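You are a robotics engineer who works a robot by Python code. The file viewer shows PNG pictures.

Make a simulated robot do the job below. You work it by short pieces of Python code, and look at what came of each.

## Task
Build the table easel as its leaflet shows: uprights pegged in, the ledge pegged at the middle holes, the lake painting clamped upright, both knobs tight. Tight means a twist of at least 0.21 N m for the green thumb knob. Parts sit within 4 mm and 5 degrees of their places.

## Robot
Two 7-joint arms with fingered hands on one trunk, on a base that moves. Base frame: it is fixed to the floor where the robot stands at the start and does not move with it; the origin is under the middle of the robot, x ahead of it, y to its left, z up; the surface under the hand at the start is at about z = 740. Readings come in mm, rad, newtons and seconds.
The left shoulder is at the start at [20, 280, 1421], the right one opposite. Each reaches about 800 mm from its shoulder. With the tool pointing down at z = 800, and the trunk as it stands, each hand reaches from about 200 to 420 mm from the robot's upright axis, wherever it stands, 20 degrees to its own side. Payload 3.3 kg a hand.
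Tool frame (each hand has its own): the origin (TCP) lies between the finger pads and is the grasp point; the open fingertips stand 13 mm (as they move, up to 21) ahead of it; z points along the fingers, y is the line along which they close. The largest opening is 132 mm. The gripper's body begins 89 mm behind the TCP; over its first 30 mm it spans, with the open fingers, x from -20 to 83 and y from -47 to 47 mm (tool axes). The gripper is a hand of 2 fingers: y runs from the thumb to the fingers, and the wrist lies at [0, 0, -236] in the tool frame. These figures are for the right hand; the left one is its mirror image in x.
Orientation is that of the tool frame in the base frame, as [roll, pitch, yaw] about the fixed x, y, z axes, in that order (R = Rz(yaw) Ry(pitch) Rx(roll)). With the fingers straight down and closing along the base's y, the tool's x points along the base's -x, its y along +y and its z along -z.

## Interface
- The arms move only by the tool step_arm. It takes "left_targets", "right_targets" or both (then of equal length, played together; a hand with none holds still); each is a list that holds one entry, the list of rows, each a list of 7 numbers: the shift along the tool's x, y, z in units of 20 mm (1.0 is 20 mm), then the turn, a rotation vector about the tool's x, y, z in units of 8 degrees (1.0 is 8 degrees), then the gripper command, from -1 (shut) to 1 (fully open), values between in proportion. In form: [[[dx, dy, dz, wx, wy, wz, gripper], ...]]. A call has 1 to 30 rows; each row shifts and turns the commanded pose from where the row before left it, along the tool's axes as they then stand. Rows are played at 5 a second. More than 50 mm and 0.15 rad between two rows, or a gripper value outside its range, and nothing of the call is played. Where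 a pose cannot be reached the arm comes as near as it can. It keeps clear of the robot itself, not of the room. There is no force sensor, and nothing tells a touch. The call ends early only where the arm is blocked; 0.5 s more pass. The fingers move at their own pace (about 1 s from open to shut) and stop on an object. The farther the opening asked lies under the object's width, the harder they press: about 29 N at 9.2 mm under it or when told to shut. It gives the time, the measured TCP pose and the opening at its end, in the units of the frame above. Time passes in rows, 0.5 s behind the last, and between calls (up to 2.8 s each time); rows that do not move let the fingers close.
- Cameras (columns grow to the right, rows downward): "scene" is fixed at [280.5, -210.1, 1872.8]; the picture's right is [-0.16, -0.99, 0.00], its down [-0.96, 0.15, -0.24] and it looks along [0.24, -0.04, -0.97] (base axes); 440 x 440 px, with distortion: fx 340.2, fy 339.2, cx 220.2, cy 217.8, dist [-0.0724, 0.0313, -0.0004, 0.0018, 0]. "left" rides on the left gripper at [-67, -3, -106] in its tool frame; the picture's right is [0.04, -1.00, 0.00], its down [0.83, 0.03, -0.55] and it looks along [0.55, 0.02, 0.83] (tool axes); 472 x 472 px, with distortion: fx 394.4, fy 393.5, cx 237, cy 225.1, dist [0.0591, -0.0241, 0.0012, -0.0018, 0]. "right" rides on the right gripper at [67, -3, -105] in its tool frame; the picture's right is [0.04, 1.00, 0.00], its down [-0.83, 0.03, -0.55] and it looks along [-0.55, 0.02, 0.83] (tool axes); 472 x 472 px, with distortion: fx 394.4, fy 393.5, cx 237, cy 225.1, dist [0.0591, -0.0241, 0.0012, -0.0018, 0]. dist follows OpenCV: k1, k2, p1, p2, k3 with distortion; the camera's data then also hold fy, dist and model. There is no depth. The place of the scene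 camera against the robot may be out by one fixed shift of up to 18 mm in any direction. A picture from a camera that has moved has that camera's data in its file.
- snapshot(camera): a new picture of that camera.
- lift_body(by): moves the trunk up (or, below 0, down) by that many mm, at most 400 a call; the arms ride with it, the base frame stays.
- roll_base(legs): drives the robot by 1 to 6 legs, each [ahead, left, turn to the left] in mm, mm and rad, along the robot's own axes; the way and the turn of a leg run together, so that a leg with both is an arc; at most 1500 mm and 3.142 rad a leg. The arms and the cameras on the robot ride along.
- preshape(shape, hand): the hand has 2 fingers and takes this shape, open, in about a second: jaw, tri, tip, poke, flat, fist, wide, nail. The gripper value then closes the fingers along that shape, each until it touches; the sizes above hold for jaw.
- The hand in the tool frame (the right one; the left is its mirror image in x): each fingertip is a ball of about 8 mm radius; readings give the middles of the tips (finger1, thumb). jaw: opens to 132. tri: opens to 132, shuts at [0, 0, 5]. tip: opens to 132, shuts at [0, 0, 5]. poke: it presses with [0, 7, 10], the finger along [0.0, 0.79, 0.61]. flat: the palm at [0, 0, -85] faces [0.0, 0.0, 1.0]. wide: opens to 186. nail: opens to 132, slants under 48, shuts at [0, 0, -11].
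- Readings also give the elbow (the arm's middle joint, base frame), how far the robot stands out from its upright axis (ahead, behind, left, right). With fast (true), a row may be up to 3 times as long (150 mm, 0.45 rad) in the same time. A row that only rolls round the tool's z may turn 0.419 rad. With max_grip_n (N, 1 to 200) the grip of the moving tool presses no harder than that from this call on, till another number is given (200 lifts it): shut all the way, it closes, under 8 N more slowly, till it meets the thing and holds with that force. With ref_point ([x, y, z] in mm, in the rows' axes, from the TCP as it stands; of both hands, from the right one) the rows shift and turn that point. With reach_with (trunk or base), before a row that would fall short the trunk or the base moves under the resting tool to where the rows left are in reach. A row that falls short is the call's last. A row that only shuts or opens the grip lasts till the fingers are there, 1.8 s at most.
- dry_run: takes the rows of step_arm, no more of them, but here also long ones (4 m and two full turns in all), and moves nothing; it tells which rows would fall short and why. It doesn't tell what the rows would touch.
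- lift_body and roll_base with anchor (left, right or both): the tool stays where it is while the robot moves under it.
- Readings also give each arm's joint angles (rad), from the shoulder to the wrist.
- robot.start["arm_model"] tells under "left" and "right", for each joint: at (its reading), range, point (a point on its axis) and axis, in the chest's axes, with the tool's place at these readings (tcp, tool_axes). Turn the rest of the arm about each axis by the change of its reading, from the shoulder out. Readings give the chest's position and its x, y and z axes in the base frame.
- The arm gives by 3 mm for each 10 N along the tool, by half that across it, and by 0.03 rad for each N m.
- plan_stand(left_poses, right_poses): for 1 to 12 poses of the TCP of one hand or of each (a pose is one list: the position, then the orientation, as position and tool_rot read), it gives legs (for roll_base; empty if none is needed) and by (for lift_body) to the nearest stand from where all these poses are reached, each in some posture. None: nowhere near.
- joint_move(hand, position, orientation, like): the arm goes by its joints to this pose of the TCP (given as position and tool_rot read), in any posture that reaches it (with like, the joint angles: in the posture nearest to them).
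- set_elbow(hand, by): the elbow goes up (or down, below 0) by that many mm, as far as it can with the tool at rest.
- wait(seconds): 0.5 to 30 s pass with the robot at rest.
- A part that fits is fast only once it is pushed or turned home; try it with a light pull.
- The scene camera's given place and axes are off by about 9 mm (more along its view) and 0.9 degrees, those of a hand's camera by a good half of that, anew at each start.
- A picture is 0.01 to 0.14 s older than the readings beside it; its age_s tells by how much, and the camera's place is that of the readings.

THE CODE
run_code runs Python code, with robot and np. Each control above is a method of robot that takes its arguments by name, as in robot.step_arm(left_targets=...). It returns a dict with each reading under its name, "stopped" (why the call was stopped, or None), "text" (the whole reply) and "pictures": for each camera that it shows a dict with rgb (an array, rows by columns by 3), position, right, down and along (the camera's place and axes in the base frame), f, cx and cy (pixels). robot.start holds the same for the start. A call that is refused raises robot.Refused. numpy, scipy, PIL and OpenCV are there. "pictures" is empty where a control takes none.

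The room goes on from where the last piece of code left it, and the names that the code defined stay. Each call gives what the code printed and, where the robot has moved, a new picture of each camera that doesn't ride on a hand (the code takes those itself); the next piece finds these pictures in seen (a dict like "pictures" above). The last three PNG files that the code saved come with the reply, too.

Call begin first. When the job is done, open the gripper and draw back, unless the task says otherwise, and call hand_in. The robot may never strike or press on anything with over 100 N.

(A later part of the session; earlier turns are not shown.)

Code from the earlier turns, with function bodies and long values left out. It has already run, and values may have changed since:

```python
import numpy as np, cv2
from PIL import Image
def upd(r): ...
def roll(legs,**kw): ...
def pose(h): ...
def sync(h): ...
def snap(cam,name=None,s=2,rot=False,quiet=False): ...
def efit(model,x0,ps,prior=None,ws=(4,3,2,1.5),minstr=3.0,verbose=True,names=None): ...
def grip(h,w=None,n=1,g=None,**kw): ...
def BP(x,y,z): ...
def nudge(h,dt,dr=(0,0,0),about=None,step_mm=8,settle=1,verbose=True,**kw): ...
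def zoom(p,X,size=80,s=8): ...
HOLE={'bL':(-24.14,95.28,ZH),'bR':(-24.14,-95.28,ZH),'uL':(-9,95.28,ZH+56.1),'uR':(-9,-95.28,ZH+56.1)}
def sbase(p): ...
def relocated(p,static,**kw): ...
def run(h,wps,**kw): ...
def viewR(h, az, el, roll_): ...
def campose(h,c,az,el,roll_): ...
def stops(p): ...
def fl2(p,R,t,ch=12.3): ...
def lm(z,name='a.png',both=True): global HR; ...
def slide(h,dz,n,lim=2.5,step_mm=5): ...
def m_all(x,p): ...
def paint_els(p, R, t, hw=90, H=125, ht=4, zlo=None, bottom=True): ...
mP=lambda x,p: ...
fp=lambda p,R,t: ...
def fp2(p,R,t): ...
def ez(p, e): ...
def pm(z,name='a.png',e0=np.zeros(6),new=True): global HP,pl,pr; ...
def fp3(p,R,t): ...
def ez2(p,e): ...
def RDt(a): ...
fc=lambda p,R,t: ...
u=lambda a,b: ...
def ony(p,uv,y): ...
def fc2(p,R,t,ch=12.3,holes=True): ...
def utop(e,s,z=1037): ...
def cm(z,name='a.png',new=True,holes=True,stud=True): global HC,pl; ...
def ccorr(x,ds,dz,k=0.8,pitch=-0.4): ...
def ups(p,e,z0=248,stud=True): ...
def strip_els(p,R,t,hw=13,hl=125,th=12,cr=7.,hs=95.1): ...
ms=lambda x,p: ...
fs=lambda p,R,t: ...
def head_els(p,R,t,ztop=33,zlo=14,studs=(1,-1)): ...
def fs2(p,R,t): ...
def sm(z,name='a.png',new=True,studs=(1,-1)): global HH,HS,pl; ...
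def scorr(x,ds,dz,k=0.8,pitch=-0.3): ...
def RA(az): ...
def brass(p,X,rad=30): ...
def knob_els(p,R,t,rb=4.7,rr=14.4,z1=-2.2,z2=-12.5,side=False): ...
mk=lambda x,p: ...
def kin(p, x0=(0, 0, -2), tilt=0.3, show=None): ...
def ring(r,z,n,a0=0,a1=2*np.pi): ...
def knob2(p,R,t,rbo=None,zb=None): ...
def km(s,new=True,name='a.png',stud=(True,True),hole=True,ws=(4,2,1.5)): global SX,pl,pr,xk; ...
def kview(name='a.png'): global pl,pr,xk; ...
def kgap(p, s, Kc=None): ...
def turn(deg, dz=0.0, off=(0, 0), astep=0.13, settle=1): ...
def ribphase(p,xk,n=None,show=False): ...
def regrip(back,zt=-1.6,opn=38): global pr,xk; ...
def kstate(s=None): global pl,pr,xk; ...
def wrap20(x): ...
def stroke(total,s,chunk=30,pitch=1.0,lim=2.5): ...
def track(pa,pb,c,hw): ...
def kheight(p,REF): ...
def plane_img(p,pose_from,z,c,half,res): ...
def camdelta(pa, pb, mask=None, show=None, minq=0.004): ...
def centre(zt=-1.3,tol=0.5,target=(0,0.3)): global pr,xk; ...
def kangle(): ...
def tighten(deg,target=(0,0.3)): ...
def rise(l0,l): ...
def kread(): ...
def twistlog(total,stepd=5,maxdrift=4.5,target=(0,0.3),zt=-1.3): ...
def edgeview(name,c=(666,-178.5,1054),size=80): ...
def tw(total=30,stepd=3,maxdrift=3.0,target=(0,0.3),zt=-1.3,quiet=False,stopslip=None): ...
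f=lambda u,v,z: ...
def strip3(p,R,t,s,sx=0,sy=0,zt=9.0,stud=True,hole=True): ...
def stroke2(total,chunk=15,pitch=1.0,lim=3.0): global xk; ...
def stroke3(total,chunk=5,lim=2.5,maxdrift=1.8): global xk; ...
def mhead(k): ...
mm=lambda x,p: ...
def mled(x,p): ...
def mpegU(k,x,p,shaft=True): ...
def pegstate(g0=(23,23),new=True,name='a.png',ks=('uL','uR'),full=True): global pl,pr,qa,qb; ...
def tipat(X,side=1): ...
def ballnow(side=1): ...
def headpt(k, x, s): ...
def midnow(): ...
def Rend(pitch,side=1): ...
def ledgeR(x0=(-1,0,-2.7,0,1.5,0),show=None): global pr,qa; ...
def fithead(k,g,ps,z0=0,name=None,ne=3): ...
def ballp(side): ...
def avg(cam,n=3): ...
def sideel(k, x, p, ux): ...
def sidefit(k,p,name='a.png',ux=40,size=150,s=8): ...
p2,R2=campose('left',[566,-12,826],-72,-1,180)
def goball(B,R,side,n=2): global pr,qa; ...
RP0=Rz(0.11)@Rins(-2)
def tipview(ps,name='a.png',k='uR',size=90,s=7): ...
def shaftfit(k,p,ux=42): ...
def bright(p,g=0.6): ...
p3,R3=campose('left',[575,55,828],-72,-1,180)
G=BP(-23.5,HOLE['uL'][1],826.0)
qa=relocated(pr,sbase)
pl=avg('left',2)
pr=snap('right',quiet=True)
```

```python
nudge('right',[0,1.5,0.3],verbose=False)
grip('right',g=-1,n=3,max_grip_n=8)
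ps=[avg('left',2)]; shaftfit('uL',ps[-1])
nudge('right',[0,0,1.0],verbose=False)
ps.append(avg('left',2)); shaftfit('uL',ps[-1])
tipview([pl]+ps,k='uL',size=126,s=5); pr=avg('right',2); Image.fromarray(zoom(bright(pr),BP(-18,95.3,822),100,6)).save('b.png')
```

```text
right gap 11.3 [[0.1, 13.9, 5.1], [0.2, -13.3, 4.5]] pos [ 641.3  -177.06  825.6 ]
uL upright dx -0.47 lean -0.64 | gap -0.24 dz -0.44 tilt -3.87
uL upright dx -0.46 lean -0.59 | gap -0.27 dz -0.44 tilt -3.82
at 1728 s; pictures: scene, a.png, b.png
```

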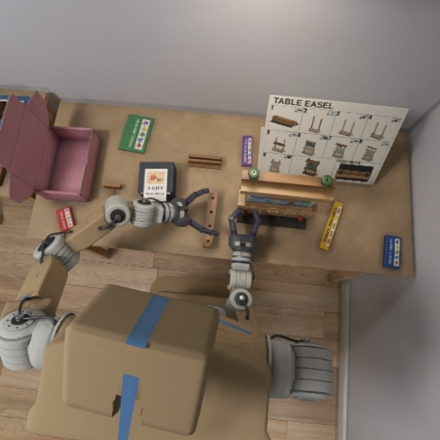

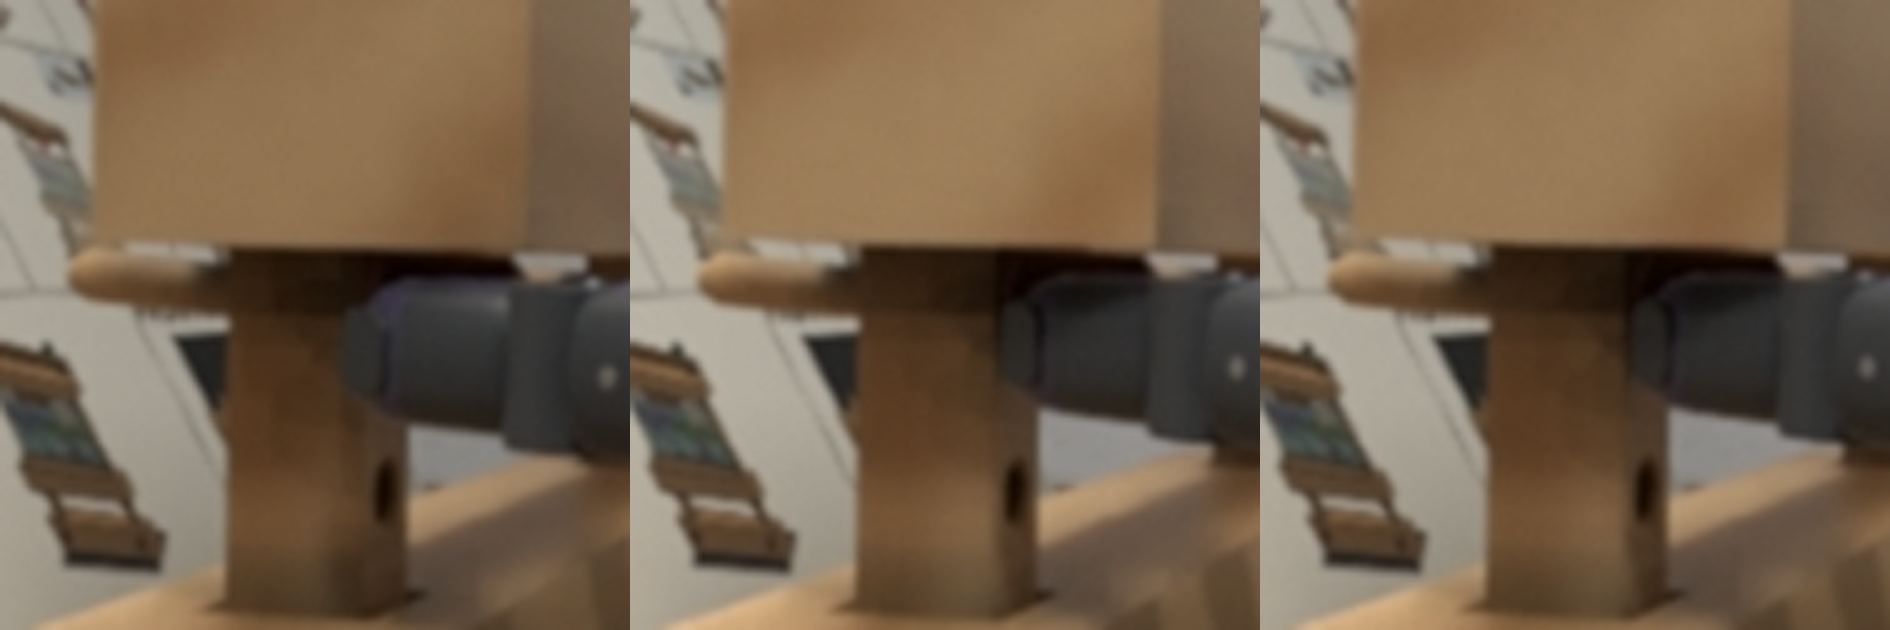

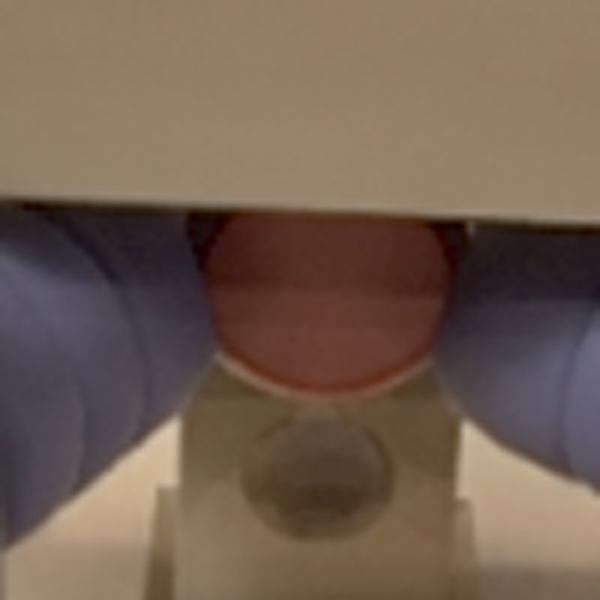

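```python
def shaftfit(k,p,ux=42):
    q_=relocated(p,sbase)
    def m(x,p):
        E=sideel(k,x,p,ux); return E[:4]+E[-1:]
    x=efit(m,[-1,-0.8,0,-0.4 if k=='uR' else -0.8,-3,0],[q_],prior=[2,1.5,2,0.15,3,0.1],ws=(3,2,1.5),verbose=False)
    print(k,'upright dx %.2f lean %.2f | gap %.2f dz %.2f tilt %.2f'%tuple(x[:5])); return x
shaftfit('uL',pl); ps=[ps[-1]]; shaftfit('uL',ps[-1])
for i in range(2):
    nudge('right',[0,0,0.8],verbose=False); ps.append(avg('left',2)); x=shaftfit('uL',ps[-1])
    if x[4]>-1.6: break
tipview(ps,k='uL',size=126,s=5)
```

```text
uL upright dx -0.30 lean -0.18 | gap 0.13 dz -0.76 tilt -2.79
uL upright dx -0.45 lean -0.55 | gap -0.28 dz -0.84 tilt -4.54
uL upright dx -0.34 lean -0.31 | gap 0.40 dz -0.80 tilt -1.66
uL upright dx -0.38 lean -0.43 | gap 0.36 dz -0.80 tilt -1.58
at 1729 s; pictures: scene, a.png
```

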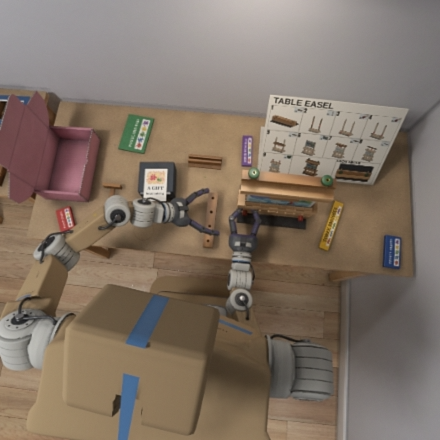

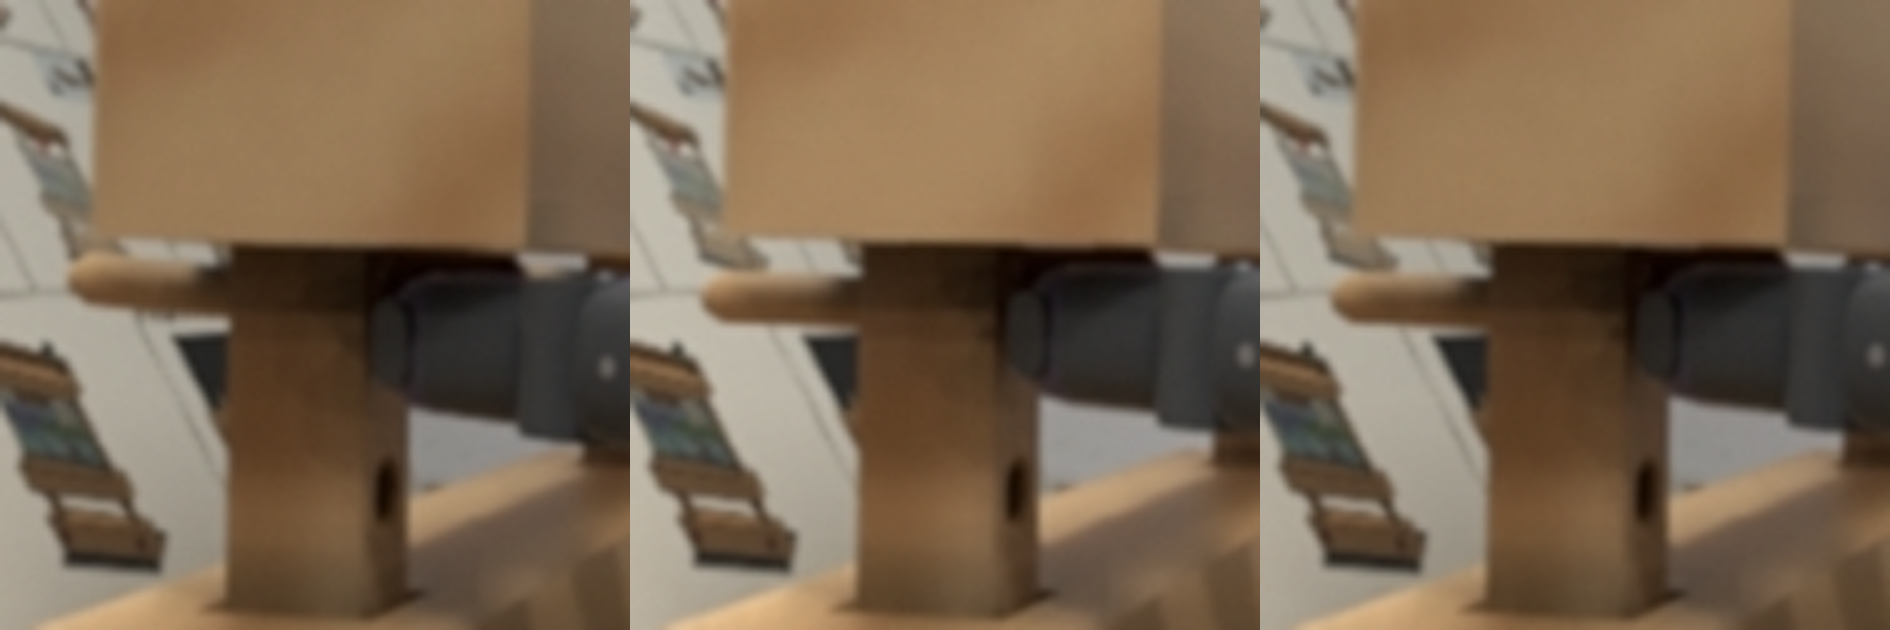

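```python
nudge('right',[-0.7,0,0],verbose=False); ps=[avg('left',2)]; shaftfit('uL',ps[-1])
grip('right',29,n=2); ps.append(avg('left',2)); shaftfit('uL',ps[-1])
nudge('right',[0,0,-1.5],verbose=False); nudge('right',[-24,0,0],step_mm=8,verbose=False); prL=avg('right')
ps.append(avg('left',2)); tipview(ps,k='uL',size=126,s=5)
Image.fromarray(zoom(bright(prL),BP(-18,95.3,822),100,6)).save('c.png')
sync('right'); run('right',[(np.array([585,-200,832.]),RP0),(np.array([575,-300,840.]),RP0)])
run('left',[(p2,R2)],step_mm=25,settle=1)
pl=avg('left'); a1=sidefit('uL',pl,None,ux=42); b1=sidefit('uR',pl,None,ux=42)
Image.fromarray(zoom(pl,BP(-3,30,815),250,6)[::-1,::-1]).save('b.png')
```

```text
uL upright dx -0.44 lean -0.51 | gap 0.85 dz -0.81 tilt -1.51
right gap 28.7 [[-0.4, 23.1, 4.8], [0.0, -22.9, 5.3]] pos [ 639.91 -176.08  826.1 ]
uL upright dx -0.35 lean -0.64 | gap 0.43 dz -0.80 tilt -3.22
right at [ 575.46 -299.33  841.1 ] err [-0.46 -0.67 -1.1 ] [-0.29  0.03  0.01] gap 28.6 elb [  91. -339.  931.] t 1734.7
[-0.511, 0.138, -0.19, 1.855, 0.244, 0.293, 1.66]
left at [ 604.18 -132.46  820.8 ] err [0.02 1.08 0.33] [0.18 0.03 0.16] gap 132.2 elb [412. 280. 979.] t 1736.1
[0.728, 0.157, -1.056, 1.419, -0.663, -0.363, -0.81]
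uL cam shift [0.49 2.16 0.57] upright dx -0.61 lean -1.17 | gap 0.86 dz -0.75 tilt -3.34 yaw 2.65
uR cam shift [0.49 2.16 0.57] upright dx -1.14 lean -1.08 | gap 0.62 dz -0.36 tilt -4.33 yaw -0.37
at 1736 s; pictures: scene, a.png, c.png, b.png
```

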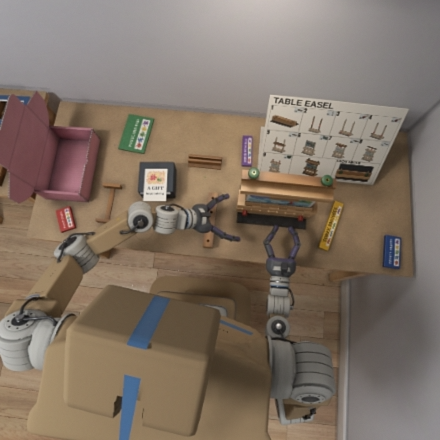

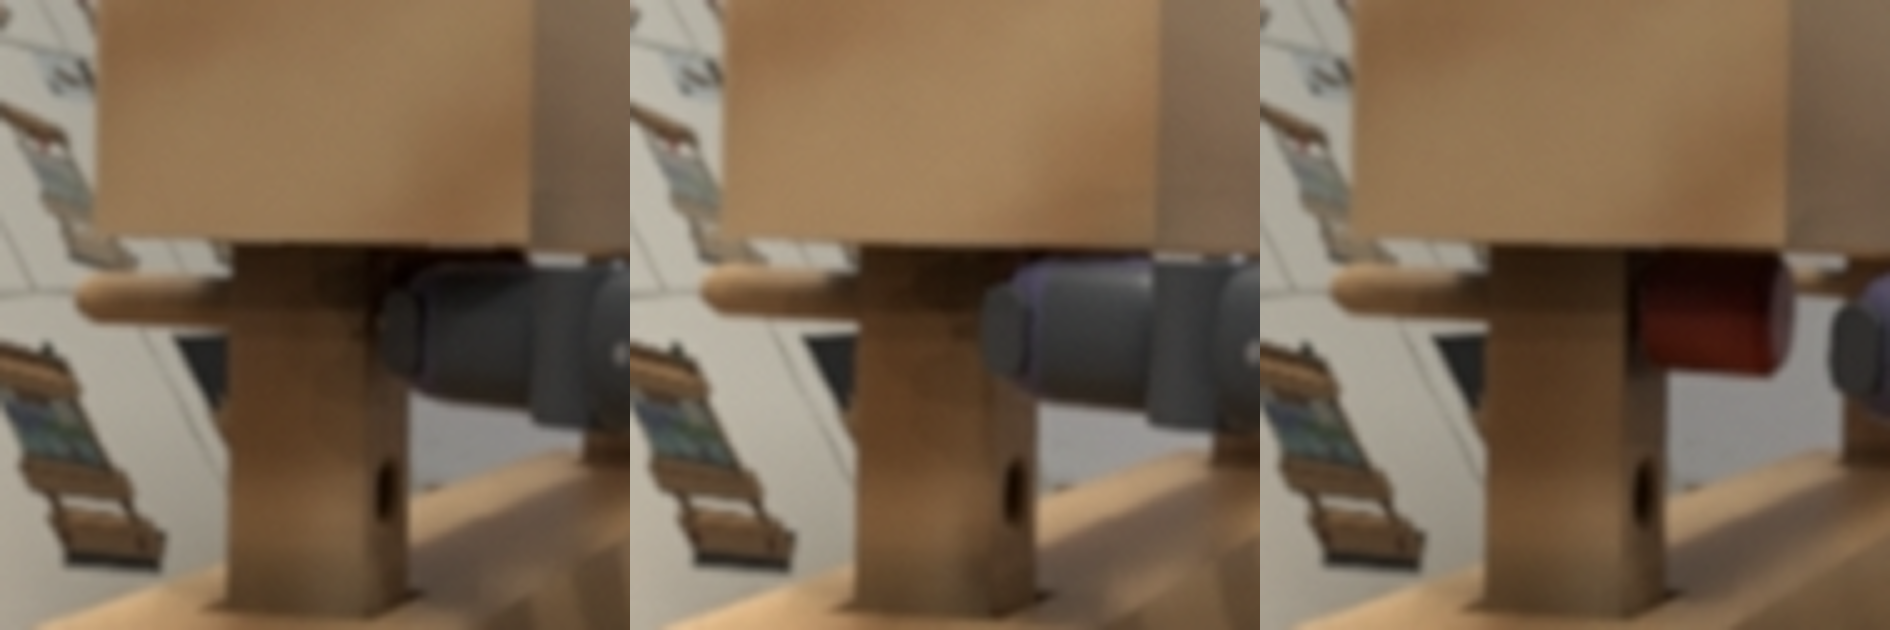

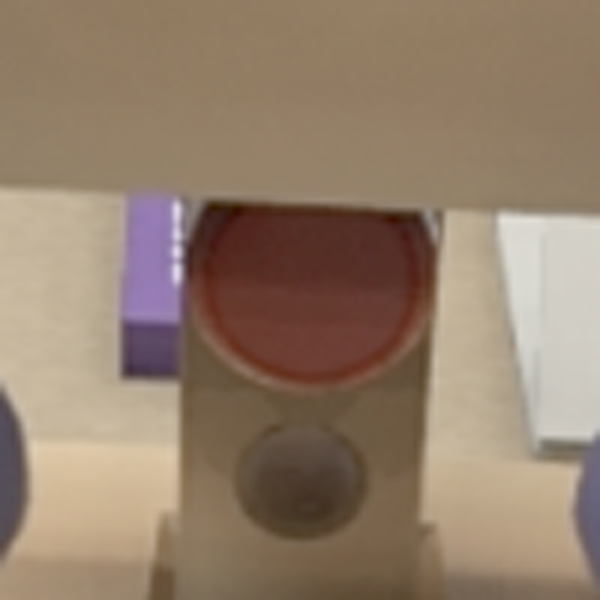

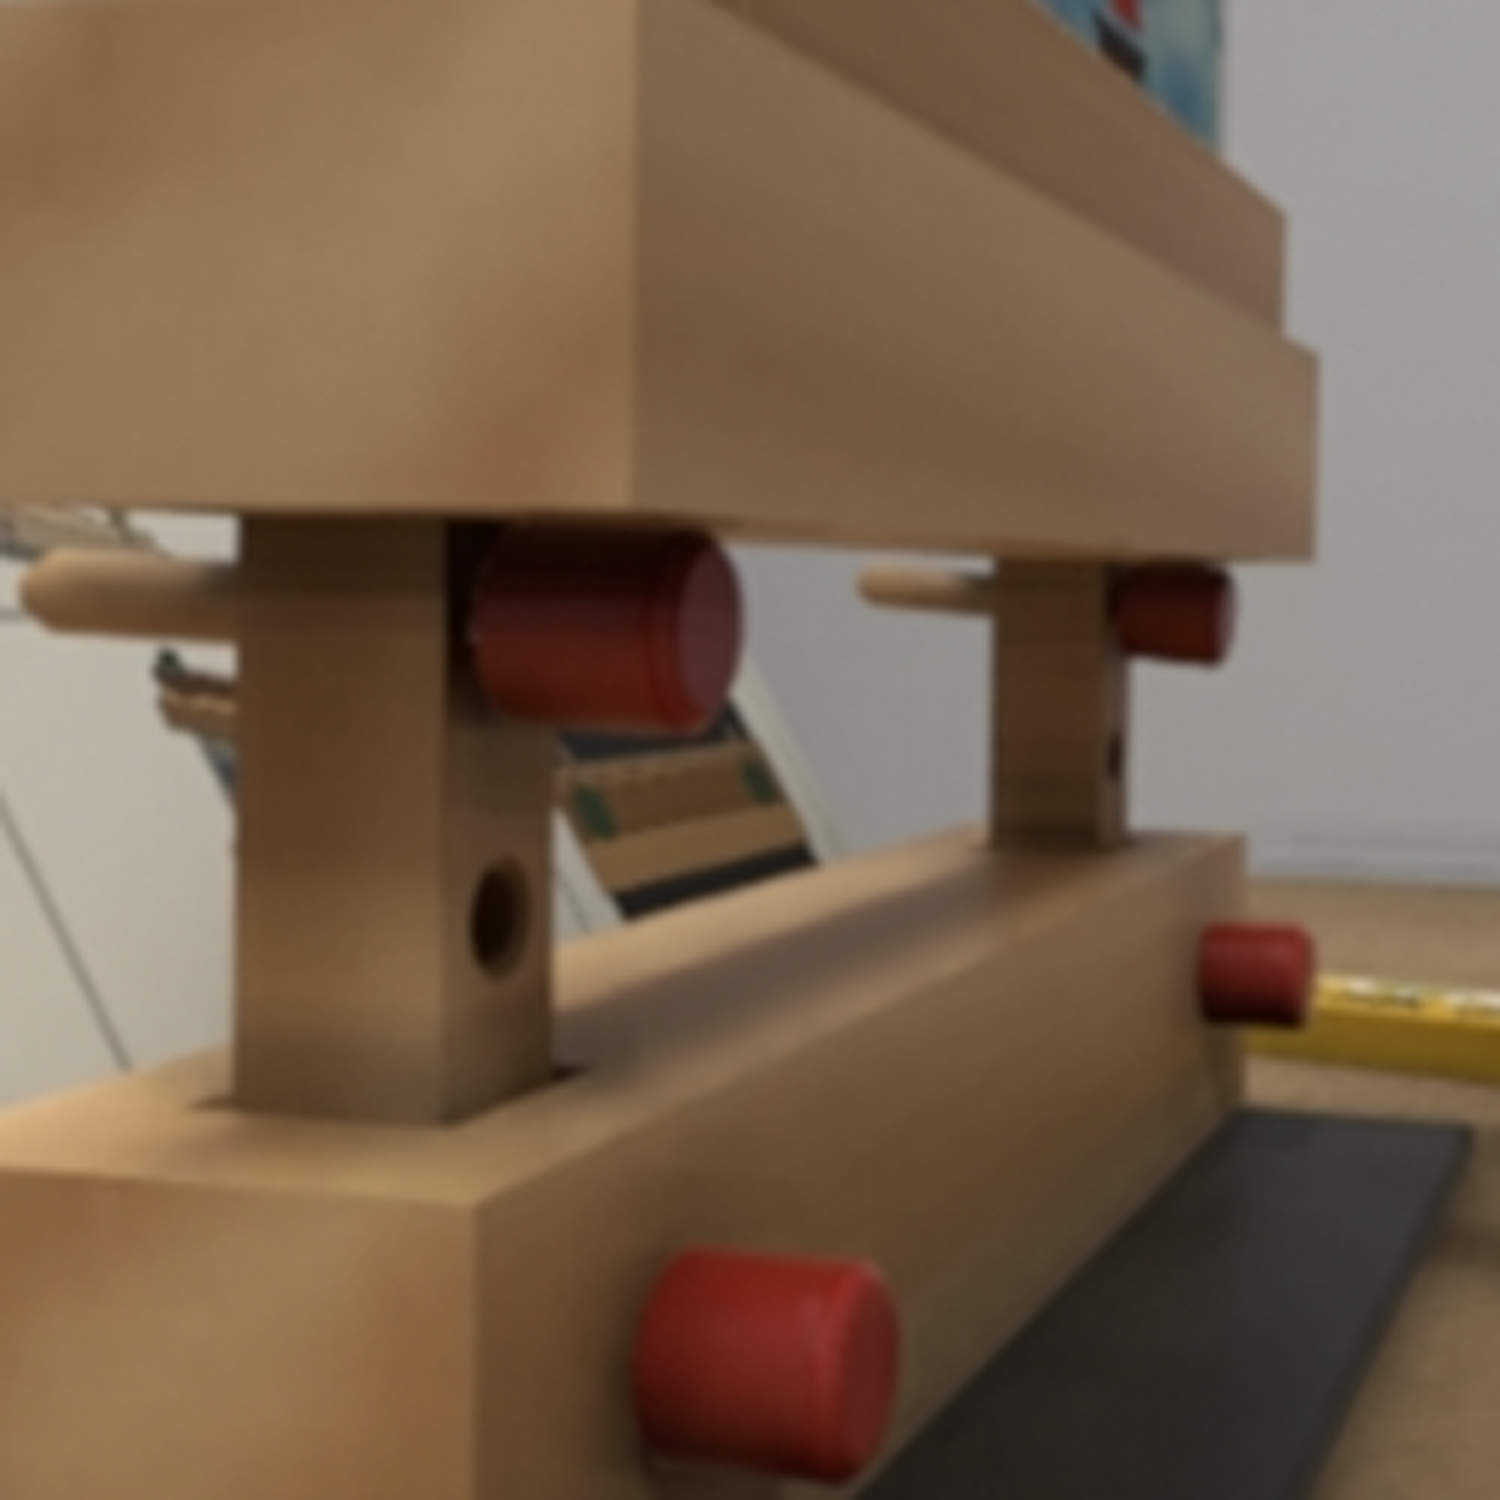

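```python
shaftfit('uL',pl); shaftfit('uR',pl); pw0=pl
r=robot.wait(seconds=30); upd(r)
pl=avg('left',4); a2=sidefit('uL',pl,None,ux=42); b2=sidefit('uR',pl,None,ux=42); shaftfit('uL',pl); shaftfit('uR',pl)
Image.fromarray(np.vstack([np.hstack([zoom(p,BP(0,HOLE[k][1],828),sz,s)[::-1,::-1] for k,sz,s in (('uL',160,5),('uR',80,10))]) for p in (pw0,pl)])).save('a.png')
```

```text
uL upright dx -0.42 lean -0.91 | gap -0.68 dz -0.79 tilt -3.21
uR upright dx -1.17 lean -1.23 | gap 0.72 dz -0.40 tilt -4.45
uL cam shift [0.43 2.26 0.62] upright dx -0.41 lean -0.84 | gap 1.03 dz -0.77 tilt -3.31 yaw 2.68
uR cam shift [0.43 2.26 0.62] upright dx -1.06 lean -1.10 | gap 0.61 dz -0.32 tilt -4.32 yaw -0.27
uL upright dx -0.27 lean -0.67 | gap -0.61 dz -0.79 tilt -3.17
uR upright dx -1.10 lean -1.25 | gap 0.66 dz -0.40 tilt -4.54
at 1766 s; pictures: scene, a.png
```

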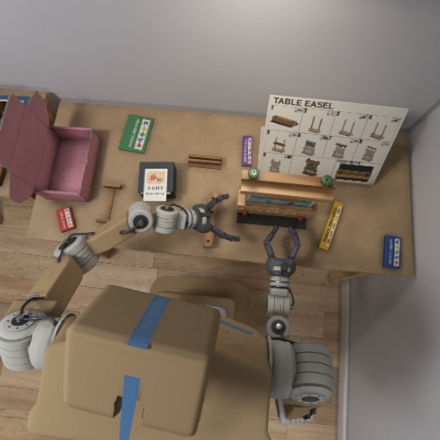

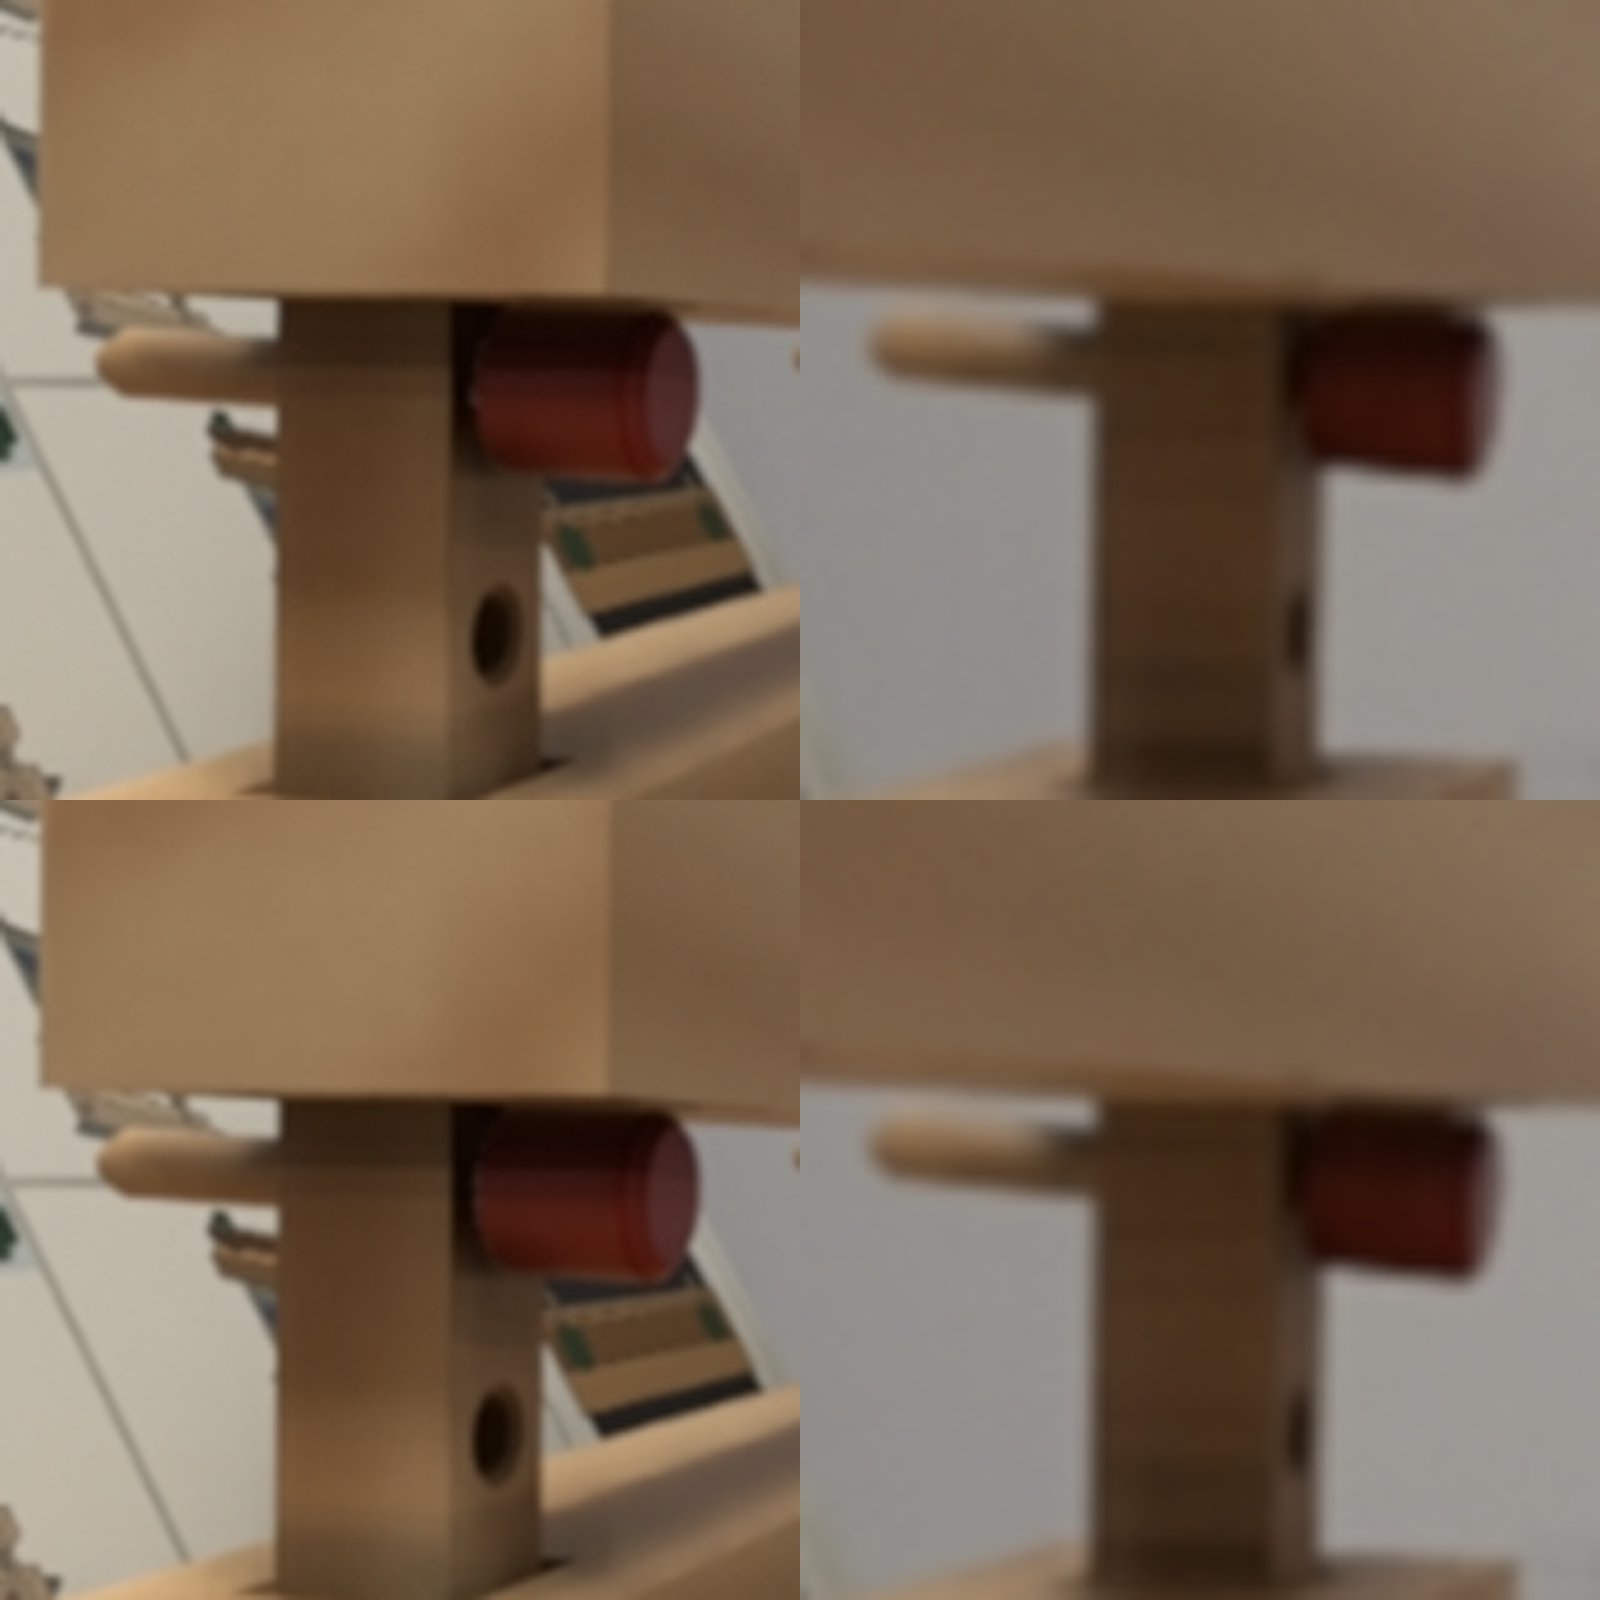

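```python
G=BP(-24.0,HOLE['uR'][1],826.0); sync('right')
run('right',[(G+[-50,0.5,0.3],RP0),(G+[-24,0.5,0.3],RP0)],step_mm=30,settle=1)
pr=snap('right',quiet=True); qa=relocated(pr,sbase); d=G-midnow(); print(qa['position']-pr['position'],d)
assert abs(d[1])<3 and abs(d[2])<3 and 14<d[0]<23
nudge('right',[0,d[1],d[2]],verbose=False); nudge('right',[d[0]+0.5,0,0],step_mm=6)
pl=avg('left',2); pr=snap('right',quiet=True); shaftfit('uR',pl)
Image.fromarray(np.hstack([zoom(pl,BP(-5,-95,828),80,10)[::-1,::-1],zoom(bright(pr),pr['tcp'][0],200,4)])).save('a.png')
```

```text
right at [ 622.03 -367.19  825.2 ] err [ 0.97 -0.06  1.1 ] [ 0.03  0.11 -0.1 ] gap 28.6 elb [ 137. -376.  921.] t 1768.8
[-0.354, 0.26, -0.089, 1.676, 0.19, 0.302, 1.831]
[1.69 0.93 1.  ] [18.89 -1.51 -0.36]
right at [ 641.36 -368.7   824.7 ] err [ 0.74 -0.04  0.91] [ 0.09  0.07 -0.07] gap 28.6 elb [ 152. -377.  914.] t 1770.4
uR upright dx -1.20 lean -1.34 | gap 0.61 dz -0.40 tilt -4.45
at 1770 s; pictures: scene, a.png
```

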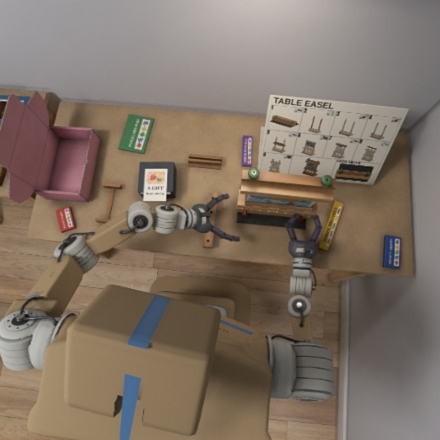

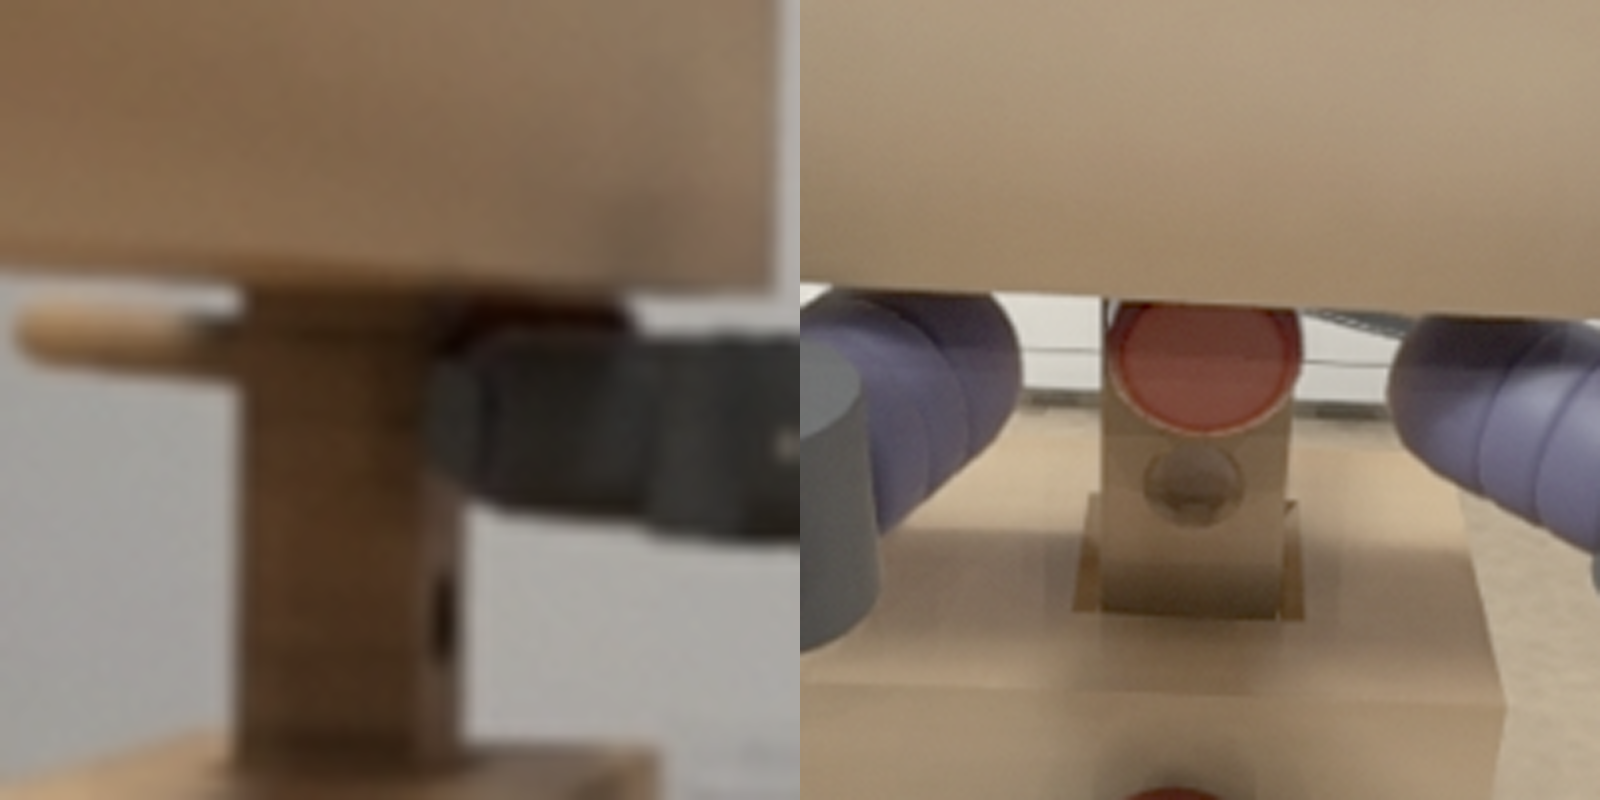

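```python
nudge('right',[0,1.5,0.3],verbose=False)
grip('right',g=-1,n=3,max_grip_n=8)
ps=[avg('left',2)]; x=shaftfit('uR',ps[-1]); g0=x[2]
for i in range(3):
    if x[4]>-1.8: break
    nudge('right',[0,0,0.7],verbose=False); ps.append(avg('left',2)); x=shaftfit('uR',ps[-1])
sidefit('uL',ps[-1],None,ux=42)
tipview(ps[-3:]); pr=avg('right',2); Image.fromarray(zoom(bright(pr),BP(-18,-95.3,822),100,6)).save('b.png')
```

```text
right gap 11.9 [[0.4, 15.2, 5.2], [-0.1, -12.0, 4.6]] pos [ 642.41 -367.18  825.4 ]
uR upright dx -1.27 lean -1.32 | gap 0.60 dz -0.40 tilt -3.86
uR upright dx -1.28 lean -1.51 | gap 0.70 dz -0.42 tilt -0.66
uL cam shift [0.22 0.21 0.19] upright dx -0.70 lean -1.17 | gap 0.87 dz -0.42 tilt -4.64 yaw 2.54
at 1774 s; pictures: scene, a.png, b.png
```

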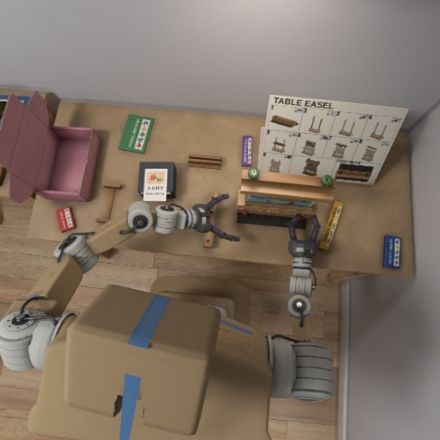

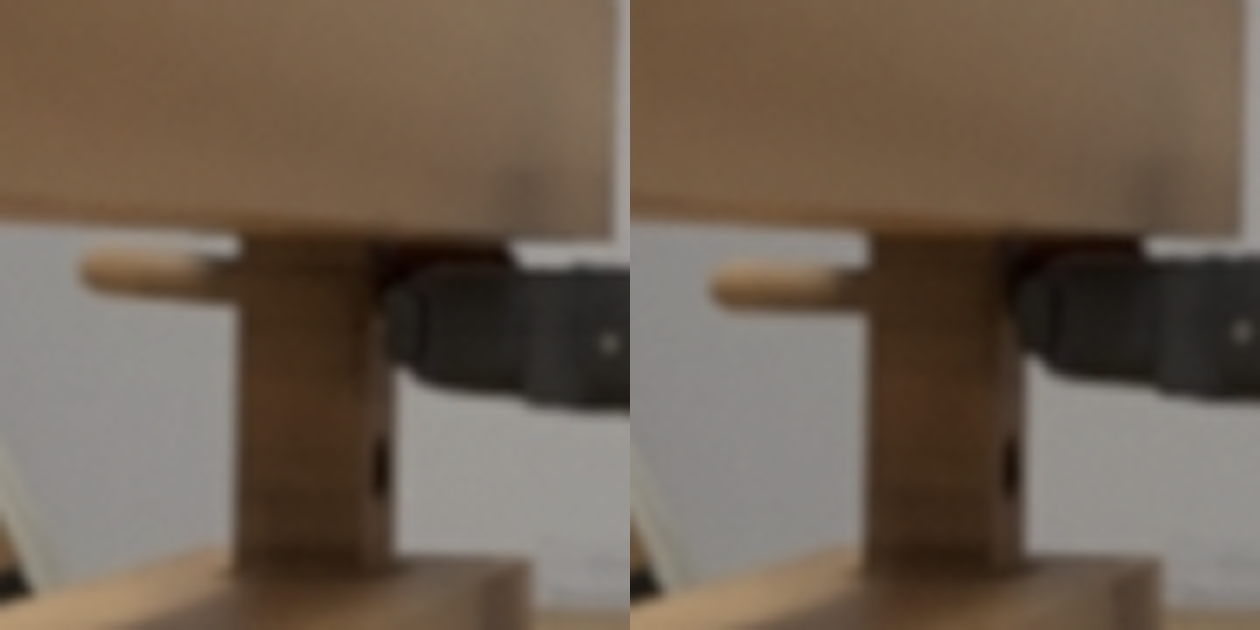

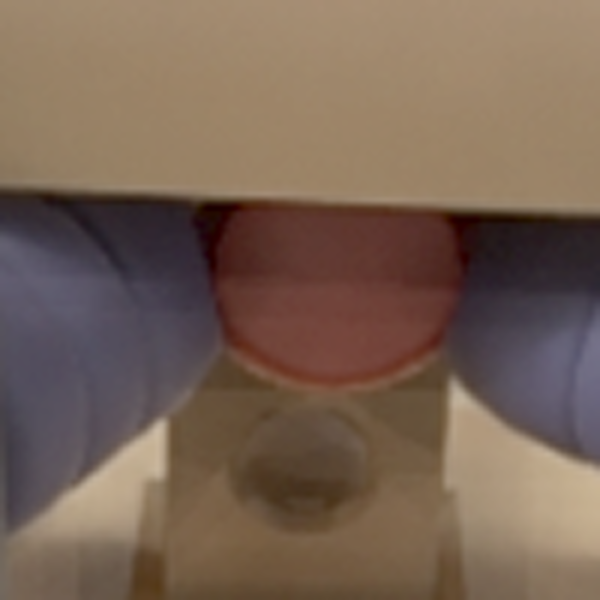

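```python
nudge('right',[-0.4,1.4,0],verbose=False)
ps=[avg('left',2)]; x=shaftfit('uR',ps[-1]); shaftfit('uL',ps[-1])
pr=avg('right',2); Image.fromarray(zoom(bright(pr),BP(-18,-95.3,822),100,6)).save('b.png')
Image.fromarray(np.hstack([zoom(p,BP(0,95.3,828),160,5)[::-1,::-1] for p in (pl,ps[-1])])).save('a.png')
```

```text
uR upright dx -1.19 lean -1.56 | gap 0.84 dz -0.42 tilt -0.68
uL upright dx -0.71 lean -1.30 | gap -0.89 dz -0.78 tilt -5.38
at 1774 s; pictures: scene, b.png, a.png
```

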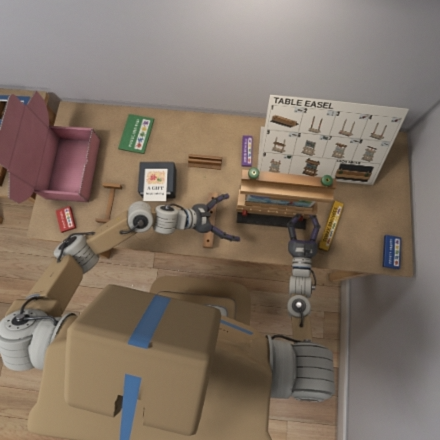

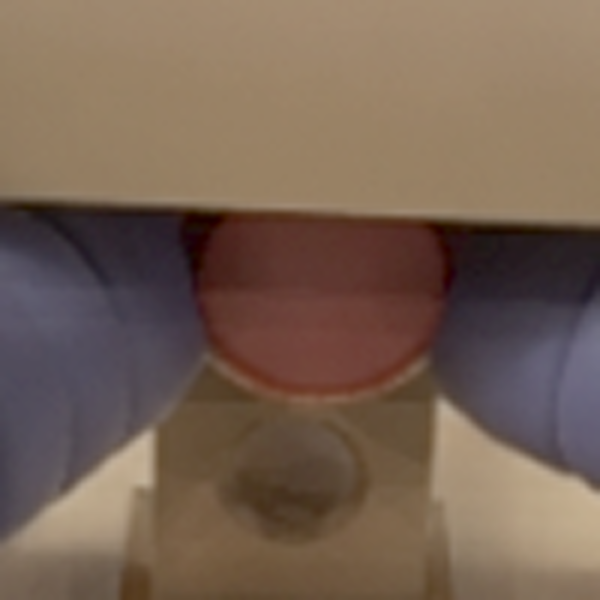

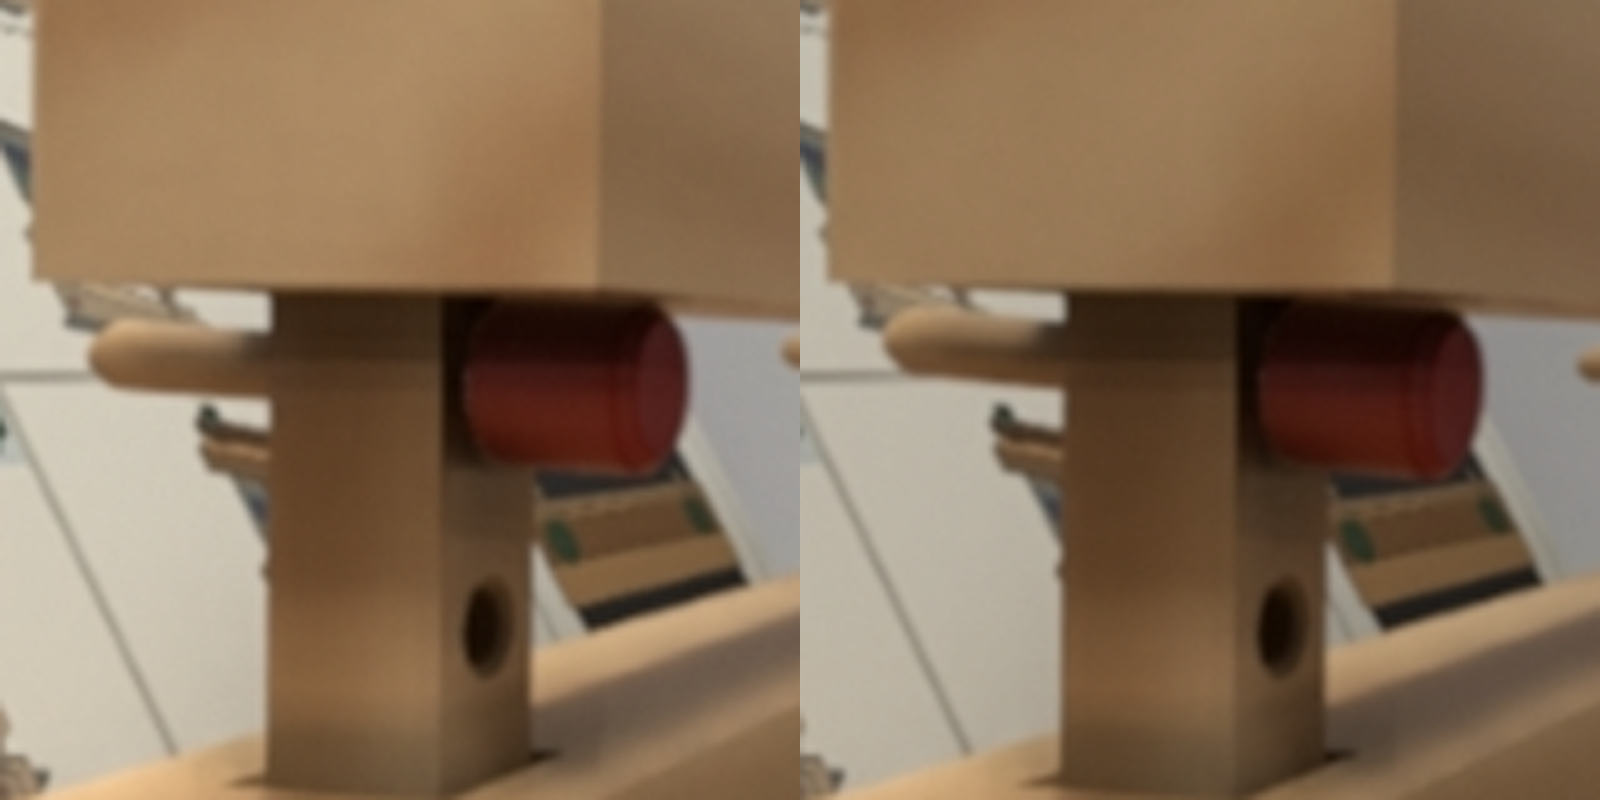

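```python
import inspect
print(HOLE)
print(pose('left'));print(pose('right'))
print(p2,R2,p3,R3)
```

```text
{'bL': (-24.14, 95.28, np.float64(774.2684186912319)), 'bR': (-24.14, -95.28, np.float64(774.2684186912319)), 'uL': (-9, 95.28, np.float64(830.3684186912319)), 'uR': (-9, -95.28, np.float64(830.3684186912319))}
(array([ 604.49, -130.1 ,  821.1 ]), array([[ 0.21, -0.94,  0.26],
       [-0.53, -0.33, -0.78],
       [ 0.82,  0.03, -0.56]]))
(array([ 641.82, -366.92,  825.7 ]), array([[-0.03,  0.  ,  1.  ],
       [ 0.  , -1.  ,  0.  ],
       [ 1.  ,  0.  ,  0.03]]))
[ 604.2  -131.38  821.13] [[ 0.21 -0.94  0.25]
 [-0.53 -0.33 -0.78]
 [ 0.82  0.03 -0.57]] [613.2  -64.38 823.13] [[ 0.21 -0.94  0.25]
 [-0.53 -0.33 -0.78]
 [ 0.82  0.03 -0.57]]
at 1774 s; pictures: none, as the robot has not moved
```

```python
pl=avg('left'); pr_=avg('right')
Image.fromarray(np.hstack([pl['rgb'],pr_['rgb']])).resize((1888,944),Image.LANCZOS).save('b.png')
sidefit('uL',pl,'a.png',ux=42); sidefit('uR',pl,'c.png',ux=42)
```

```text
uL cam shift [0.64 0.51 0.25] upright dx -0.71 lean -1.33 | gap 0.88 dz -0.44 tilt -5.03 yaw 2.70
uR cam shift [0.64 0.51 0.25] upright dx -1.26 lean -1.93 | gap 2.68 dz -3.07 tilt -5.54 yaw 0.35
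at 1774 s; pictures: b.png, a.png, c.png
```

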